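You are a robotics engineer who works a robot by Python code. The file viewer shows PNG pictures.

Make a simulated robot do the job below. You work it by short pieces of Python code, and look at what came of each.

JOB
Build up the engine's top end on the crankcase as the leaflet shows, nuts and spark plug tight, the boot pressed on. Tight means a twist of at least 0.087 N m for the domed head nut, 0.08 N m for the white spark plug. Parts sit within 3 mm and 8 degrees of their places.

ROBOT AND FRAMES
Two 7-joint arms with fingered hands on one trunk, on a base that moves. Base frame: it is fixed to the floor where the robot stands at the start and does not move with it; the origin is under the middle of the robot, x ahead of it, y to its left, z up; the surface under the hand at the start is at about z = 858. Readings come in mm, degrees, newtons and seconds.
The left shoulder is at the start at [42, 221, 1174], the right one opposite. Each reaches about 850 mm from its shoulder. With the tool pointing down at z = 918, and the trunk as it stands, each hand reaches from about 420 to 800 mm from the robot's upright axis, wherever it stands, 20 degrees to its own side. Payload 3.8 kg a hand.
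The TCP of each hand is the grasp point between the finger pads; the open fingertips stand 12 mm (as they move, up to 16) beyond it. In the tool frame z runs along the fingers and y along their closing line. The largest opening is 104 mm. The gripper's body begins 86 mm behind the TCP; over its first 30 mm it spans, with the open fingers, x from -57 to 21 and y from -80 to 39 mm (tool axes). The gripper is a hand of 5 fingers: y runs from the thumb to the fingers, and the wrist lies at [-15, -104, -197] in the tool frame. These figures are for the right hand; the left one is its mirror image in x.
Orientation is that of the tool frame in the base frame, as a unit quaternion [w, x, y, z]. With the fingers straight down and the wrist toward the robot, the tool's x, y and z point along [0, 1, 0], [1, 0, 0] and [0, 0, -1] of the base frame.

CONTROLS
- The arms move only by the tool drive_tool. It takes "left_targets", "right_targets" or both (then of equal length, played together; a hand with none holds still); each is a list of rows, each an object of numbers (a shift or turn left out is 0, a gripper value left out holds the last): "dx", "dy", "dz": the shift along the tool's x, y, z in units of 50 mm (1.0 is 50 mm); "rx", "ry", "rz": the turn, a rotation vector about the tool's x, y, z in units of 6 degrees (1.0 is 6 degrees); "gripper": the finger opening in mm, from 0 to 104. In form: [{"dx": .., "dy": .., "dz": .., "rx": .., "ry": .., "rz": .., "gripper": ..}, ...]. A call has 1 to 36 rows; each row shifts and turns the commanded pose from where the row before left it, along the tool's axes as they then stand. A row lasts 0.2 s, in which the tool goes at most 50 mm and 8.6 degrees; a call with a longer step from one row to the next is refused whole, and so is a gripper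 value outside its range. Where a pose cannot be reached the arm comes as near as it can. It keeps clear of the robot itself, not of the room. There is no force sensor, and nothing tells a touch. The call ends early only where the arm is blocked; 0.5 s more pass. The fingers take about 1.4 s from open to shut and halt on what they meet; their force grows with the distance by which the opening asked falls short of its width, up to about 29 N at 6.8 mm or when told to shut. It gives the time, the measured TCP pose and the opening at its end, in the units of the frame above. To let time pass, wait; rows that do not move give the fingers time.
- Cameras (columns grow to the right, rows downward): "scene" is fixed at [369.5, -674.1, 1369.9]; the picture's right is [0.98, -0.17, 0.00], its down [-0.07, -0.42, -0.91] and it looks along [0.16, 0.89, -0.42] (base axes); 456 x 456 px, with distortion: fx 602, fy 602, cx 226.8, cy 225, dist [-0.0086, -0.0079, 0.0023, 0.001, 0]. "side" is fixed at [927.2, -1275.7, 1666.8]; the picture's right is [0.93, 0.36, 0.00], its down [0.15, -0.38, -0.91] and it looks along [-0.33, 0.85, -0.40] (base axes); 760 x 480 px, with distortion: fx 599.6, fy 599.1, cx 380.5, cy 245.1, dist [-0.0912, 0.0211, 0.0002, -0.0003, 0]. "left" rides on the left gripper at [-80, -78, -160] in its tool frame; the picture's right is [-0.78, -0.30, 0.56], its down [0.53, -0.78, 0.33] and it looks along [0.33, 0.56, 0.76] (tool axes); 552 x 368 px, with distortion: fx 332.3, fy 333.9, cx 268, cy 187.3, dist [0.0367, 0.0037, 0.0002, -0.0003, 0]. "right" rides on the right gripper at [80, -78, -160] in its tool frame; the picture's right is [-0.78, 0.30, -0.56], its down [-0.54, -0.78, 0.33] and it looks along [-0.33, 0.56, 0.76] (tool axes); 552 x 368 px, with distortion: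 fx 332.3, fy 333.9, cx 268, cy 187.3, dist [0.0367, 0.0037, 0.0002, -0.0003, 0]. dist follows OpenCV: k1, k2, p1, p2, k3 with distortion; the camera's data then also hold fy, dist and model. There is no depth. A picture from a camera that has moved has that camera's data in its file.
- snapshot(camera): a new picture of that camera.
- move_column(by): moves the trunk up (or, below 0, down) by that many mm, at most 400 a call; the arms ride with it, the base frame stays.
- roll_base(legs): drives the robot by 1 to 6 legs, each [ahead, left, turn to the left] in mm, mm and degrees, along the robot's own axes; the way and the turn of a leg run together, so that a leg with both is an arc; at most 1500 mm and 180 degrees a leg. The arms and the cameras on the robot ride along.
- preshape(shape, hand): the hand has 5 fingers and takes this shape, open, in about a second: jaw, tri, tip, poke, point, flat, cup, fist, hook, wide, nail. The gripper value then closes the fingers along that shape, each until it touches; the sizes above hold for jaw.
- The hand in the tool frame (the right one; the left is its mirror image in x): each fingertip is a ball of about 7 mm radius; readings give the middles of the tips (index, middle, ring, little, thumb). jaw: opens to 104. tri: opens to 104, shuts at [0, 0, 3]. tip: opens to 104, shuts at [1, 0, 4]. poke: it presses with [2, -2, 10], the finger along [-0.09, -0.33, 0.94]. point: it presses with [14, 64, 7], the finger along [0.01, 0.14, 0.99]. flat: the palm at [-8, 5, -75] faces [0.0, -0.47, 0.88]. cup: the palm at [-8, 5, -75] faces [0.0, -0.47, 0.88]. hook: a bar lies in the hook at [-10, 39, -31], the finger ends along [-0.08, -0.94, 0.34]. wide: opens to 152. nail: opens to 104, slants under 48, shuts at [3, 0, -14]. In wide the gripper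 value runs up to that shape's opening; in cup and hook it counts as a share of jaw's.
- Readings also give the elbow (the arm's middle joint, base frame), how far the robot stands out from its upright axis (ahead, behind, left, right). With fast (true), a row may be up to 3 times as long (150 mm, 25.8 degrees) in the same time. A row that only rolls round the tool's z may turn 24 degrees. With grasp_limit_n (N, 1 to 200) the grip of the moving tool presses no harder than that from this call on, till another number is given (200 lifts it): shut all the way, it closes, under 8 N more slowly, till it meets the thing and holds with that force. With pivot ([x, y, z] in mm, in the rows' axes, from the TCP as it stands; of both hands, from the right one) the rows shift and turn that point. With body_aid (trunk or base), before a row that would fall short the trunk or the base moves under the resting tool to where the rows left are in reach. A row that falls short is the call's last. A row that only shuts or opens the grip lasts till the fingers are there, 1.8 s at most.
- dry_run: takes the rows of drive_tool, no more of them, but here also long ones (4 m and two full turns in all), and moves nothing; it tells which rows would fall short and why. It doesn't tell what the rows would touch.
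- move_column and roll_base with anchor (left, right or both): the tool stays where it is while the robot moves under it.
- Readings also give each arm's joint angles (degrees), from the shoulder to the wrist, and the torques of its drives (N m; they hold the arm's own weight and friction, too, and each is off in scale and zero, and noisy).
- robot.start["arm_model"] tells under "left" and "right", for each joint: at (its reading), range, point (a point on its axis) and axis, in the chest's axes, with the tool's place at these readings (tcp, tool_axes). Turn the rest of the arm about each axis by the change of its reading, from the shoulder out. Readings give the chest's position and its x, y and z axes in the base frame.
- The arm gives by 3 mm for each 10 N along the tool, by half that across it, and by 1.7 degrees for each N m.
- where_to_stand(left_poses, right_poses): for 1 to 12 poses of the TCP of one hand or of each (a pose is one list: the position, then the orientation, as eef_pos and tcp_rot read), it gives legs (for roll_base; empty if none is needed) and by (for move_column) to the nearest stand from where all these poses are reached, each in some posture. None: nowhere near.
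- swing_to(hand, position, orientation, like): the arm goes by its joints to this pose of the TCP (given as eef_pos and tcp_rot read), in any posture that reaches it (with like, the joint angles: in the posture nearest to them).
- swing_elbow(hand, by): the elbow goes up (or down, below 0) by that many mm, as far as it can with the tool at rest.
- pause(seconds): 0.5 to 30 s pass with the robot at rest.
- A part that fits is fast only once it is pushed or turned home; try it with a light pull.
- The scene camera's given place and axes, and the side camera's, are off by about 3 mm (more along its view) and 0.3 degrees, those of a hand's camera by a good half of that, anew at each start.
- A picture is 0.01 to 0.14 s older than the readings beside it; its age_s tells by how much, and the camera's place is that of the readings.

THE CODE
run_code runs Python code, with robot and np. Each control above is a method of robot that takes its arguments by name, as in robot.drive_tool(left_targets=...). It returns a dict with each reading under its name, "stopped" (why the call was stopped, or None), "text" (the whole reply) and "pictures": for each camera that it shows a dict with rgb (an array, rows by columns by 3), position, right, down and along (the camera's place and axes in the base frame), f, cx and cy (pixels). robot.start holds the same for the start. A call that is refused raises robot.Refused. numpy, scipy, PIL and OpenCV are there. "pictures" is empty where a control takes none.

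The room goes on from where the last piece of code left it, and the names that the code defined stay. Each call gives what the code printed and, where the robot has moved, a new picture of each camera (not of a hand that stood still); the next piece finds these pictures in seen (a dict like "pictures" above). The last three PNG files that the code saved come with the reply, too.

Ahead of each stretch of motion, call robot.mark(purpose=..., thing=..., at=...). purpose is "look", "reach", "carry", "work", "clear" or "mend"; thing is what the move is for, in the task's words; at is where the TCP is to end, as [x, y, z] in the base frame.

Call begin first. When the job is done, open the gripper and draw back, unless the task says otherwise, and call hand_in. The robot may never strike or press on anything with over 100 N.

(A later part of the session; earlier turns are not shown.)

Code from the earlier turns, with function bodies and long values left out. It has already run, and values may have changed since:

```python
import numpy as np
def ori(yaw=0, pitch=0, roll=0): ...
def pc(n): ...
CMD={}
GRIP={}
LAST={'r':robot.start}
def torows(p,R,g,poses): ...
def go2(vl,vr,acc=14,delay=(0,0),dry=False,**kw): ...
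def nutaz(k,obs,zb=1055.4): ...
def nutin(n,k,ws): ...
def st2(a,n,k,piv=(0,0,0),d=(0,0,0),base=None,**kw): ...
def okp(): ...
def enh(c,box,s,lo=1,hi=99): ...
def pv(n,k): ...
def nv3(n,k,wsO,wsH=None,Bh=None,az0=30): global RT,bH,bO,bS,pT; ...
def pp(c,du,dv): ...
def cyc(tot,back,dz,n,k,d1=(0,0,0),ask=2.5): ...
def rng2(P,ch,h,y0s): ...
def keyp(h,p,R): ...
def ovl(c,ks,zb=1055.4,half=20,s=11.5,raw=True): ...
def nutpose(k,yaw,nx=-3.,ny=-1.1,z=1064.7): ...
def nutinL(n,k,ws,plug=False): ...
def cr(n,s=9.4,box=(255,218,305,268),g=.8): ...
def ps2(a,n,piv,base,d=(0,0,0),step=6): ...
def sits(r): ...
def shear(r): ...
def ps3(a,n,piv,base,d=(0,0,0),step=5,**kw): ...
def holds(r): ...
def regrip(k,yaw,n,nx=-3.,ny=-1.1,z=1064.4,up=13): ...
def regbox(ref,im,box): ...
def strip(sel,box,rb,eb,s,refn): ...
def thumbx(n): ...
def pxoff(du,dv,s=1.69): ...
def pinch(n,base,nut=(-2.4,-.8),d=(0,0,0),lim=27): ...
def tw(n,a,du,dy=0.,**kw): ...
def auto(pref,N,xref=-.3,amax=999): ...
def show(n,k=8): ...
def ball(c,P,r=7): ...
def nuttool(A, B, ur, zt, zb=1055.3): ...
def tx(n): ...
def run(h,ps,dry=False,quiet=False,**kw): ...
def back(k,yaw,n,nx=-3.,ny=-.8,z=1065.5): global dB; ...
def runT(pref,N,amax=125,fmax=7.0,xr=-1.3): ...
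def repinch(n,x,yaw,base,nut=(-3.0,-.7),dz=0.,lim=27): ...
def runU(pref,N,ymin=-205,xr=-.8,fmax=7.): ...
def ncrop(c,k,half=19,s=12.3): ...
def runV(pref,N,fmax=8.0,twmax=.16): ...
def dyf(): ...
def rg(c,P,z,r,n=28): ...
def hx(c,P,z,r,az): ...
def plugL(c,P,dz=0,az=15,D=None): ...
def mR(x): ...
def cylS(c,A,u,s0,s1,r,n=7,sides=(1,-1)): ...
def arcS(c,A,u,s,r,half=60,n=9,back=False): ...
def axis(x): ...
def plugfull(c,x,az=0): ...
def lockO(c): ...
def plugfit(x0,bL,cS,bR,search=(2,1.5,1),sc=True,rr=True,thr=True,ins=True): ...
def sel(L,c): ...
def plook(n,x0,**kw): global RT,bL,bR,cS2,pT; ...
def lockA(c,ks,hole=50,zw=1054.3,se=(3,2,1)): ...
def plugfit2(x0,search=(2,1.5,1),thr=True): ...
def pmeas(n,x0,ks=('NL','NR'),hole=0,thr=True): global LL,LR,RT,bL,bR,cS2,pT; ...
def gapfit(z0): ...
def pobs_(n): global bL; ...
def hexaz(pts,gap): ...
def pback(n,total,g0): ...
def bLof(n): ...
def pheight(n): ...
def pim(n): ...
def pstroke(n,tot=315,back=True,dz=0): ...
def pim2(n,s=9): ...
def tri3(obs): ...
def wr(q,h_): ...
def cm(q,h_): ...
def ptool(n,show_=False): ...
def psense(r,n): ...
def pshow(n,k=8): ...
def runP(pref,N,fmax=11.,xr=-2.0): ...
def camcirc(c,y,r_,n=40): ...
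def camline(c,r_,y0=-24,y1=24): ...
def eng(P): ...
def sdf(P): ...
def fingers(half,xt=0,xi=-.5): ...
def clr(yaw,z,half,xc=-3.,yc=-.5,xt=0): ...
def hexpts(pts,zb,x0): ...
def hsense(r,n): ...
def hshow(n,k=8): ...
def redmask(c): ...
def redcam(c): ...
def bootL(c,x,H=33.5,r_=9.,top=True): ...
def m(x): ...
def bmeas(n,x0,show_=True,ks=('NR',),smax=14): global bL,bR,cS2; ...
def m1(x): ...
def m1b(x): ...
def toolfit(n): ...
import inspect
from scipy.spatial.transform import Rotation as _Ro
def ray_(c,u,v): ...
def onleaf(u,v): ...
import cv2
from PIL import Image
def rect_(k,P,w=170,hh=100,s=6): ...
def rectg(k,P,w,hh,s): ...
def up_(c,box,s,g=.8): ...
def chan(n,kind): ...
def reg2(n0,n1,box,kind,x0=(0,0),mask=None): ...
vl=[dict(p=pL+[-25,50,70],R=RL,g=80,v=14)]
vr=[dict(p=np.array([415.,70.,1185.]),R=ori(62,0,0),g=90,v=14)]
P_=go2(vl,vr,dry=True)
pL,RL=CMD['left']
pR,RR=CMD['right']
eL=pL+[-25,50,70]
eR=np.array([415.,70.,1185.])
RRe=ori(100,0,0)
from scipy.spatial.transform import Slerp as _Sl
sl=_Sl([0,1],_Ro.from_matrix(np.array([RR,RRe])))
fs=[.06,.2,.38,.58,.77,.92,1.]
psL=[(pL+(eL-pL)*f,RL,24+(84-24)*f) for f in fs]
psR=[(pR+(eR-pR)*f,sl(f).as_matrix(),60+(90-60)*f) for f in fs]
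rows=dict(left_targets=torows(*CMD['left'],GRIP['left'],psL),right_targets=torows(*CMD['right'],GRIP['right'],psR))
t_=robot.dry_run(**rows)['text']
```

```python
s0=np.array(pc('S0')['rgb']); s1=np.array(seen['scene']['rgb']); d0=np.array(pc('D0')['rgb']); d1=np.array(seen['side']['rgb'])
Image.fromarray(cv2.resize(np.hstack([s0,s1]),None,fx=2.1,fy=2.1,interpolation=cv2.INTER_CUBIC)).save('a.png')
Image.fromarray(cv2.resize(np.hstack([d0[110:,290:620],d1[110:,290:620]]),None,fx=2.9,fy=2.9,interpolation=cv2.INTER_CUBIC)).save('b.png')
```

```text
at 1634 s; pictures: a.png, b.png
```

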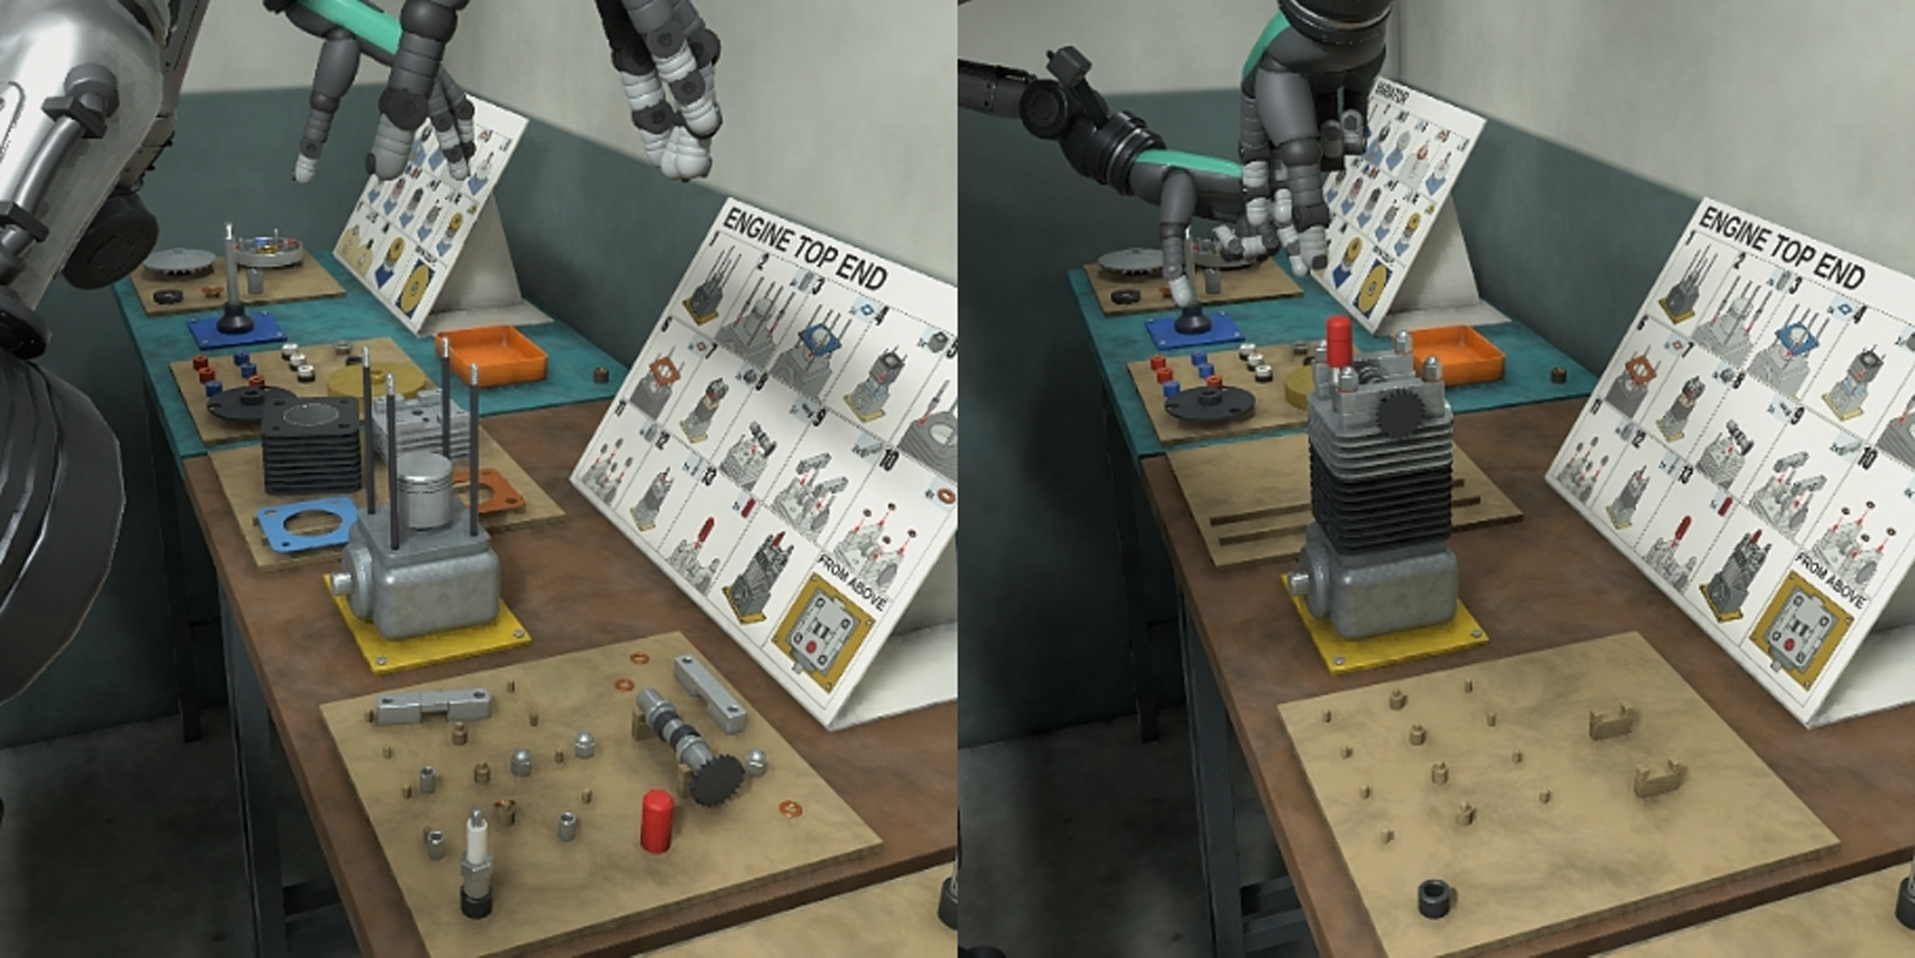

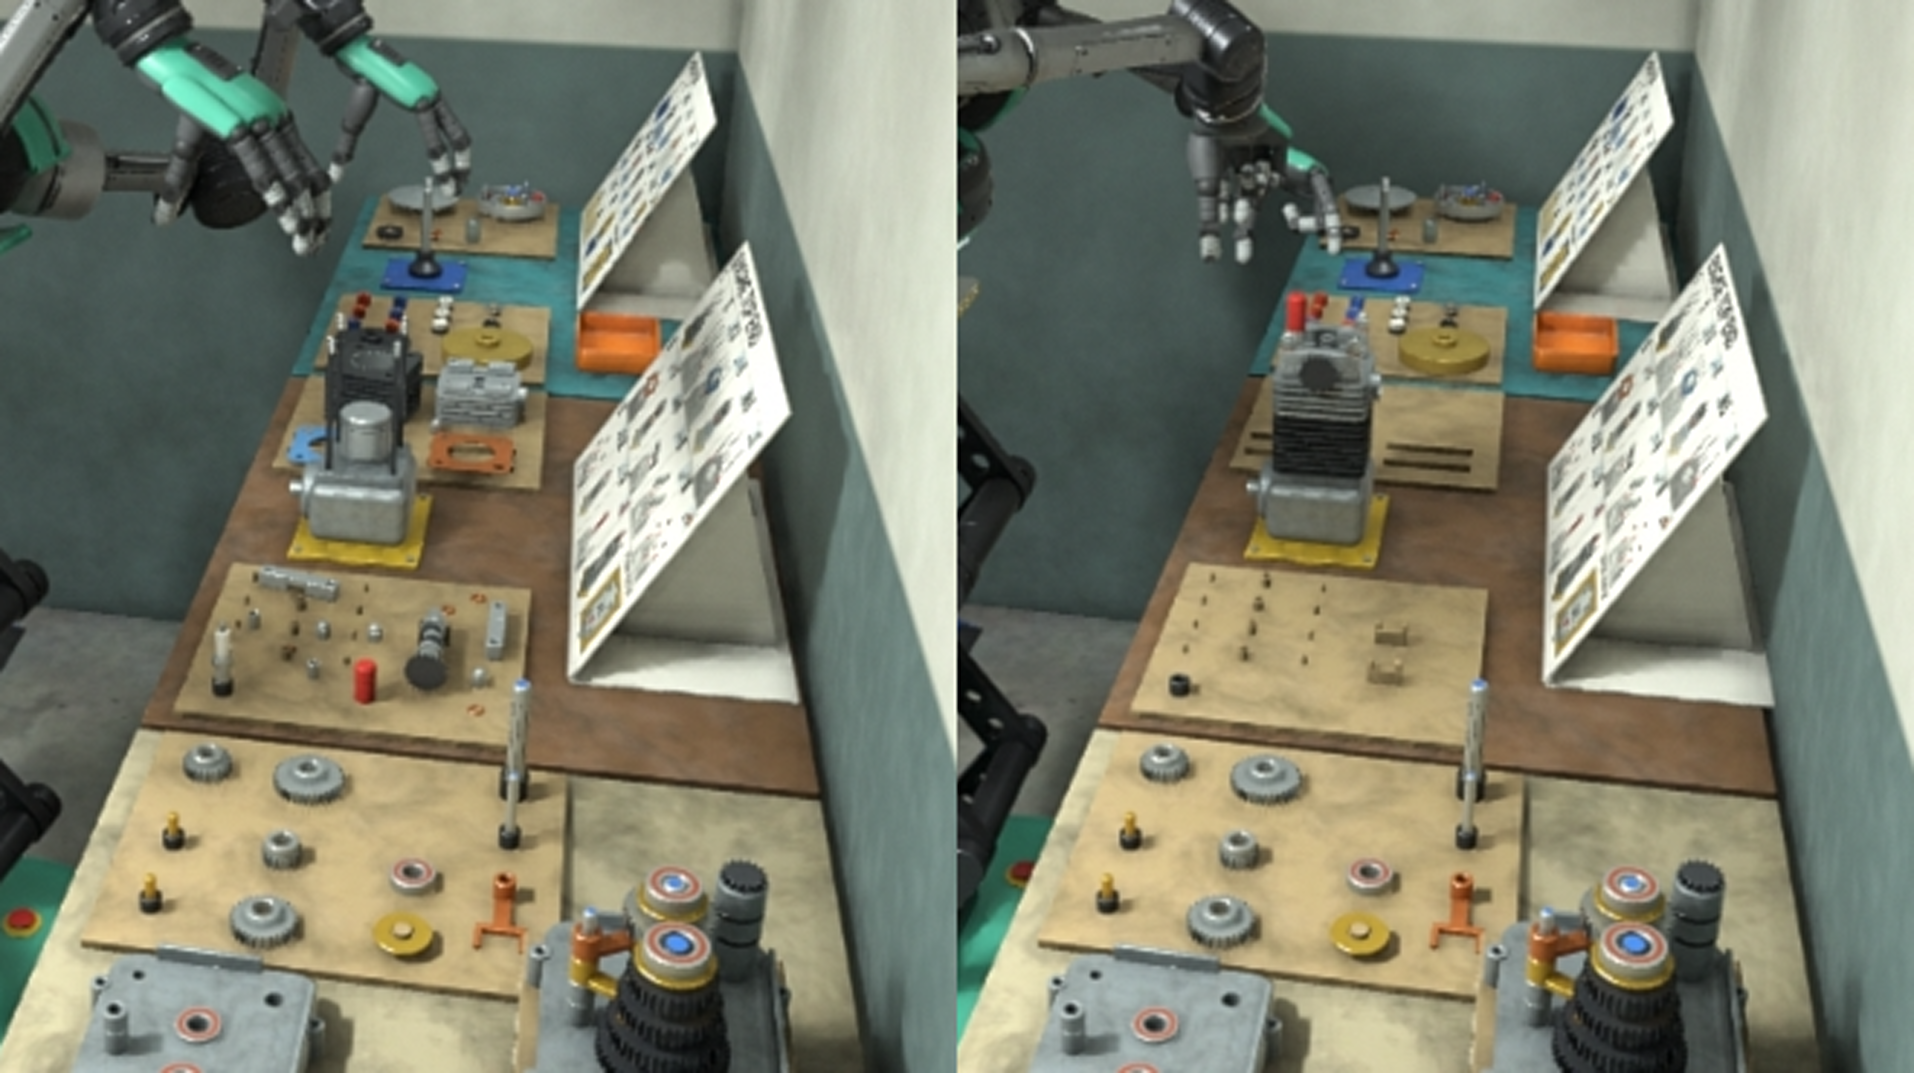

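Request:
hand_in()

```text
Handed in.
```

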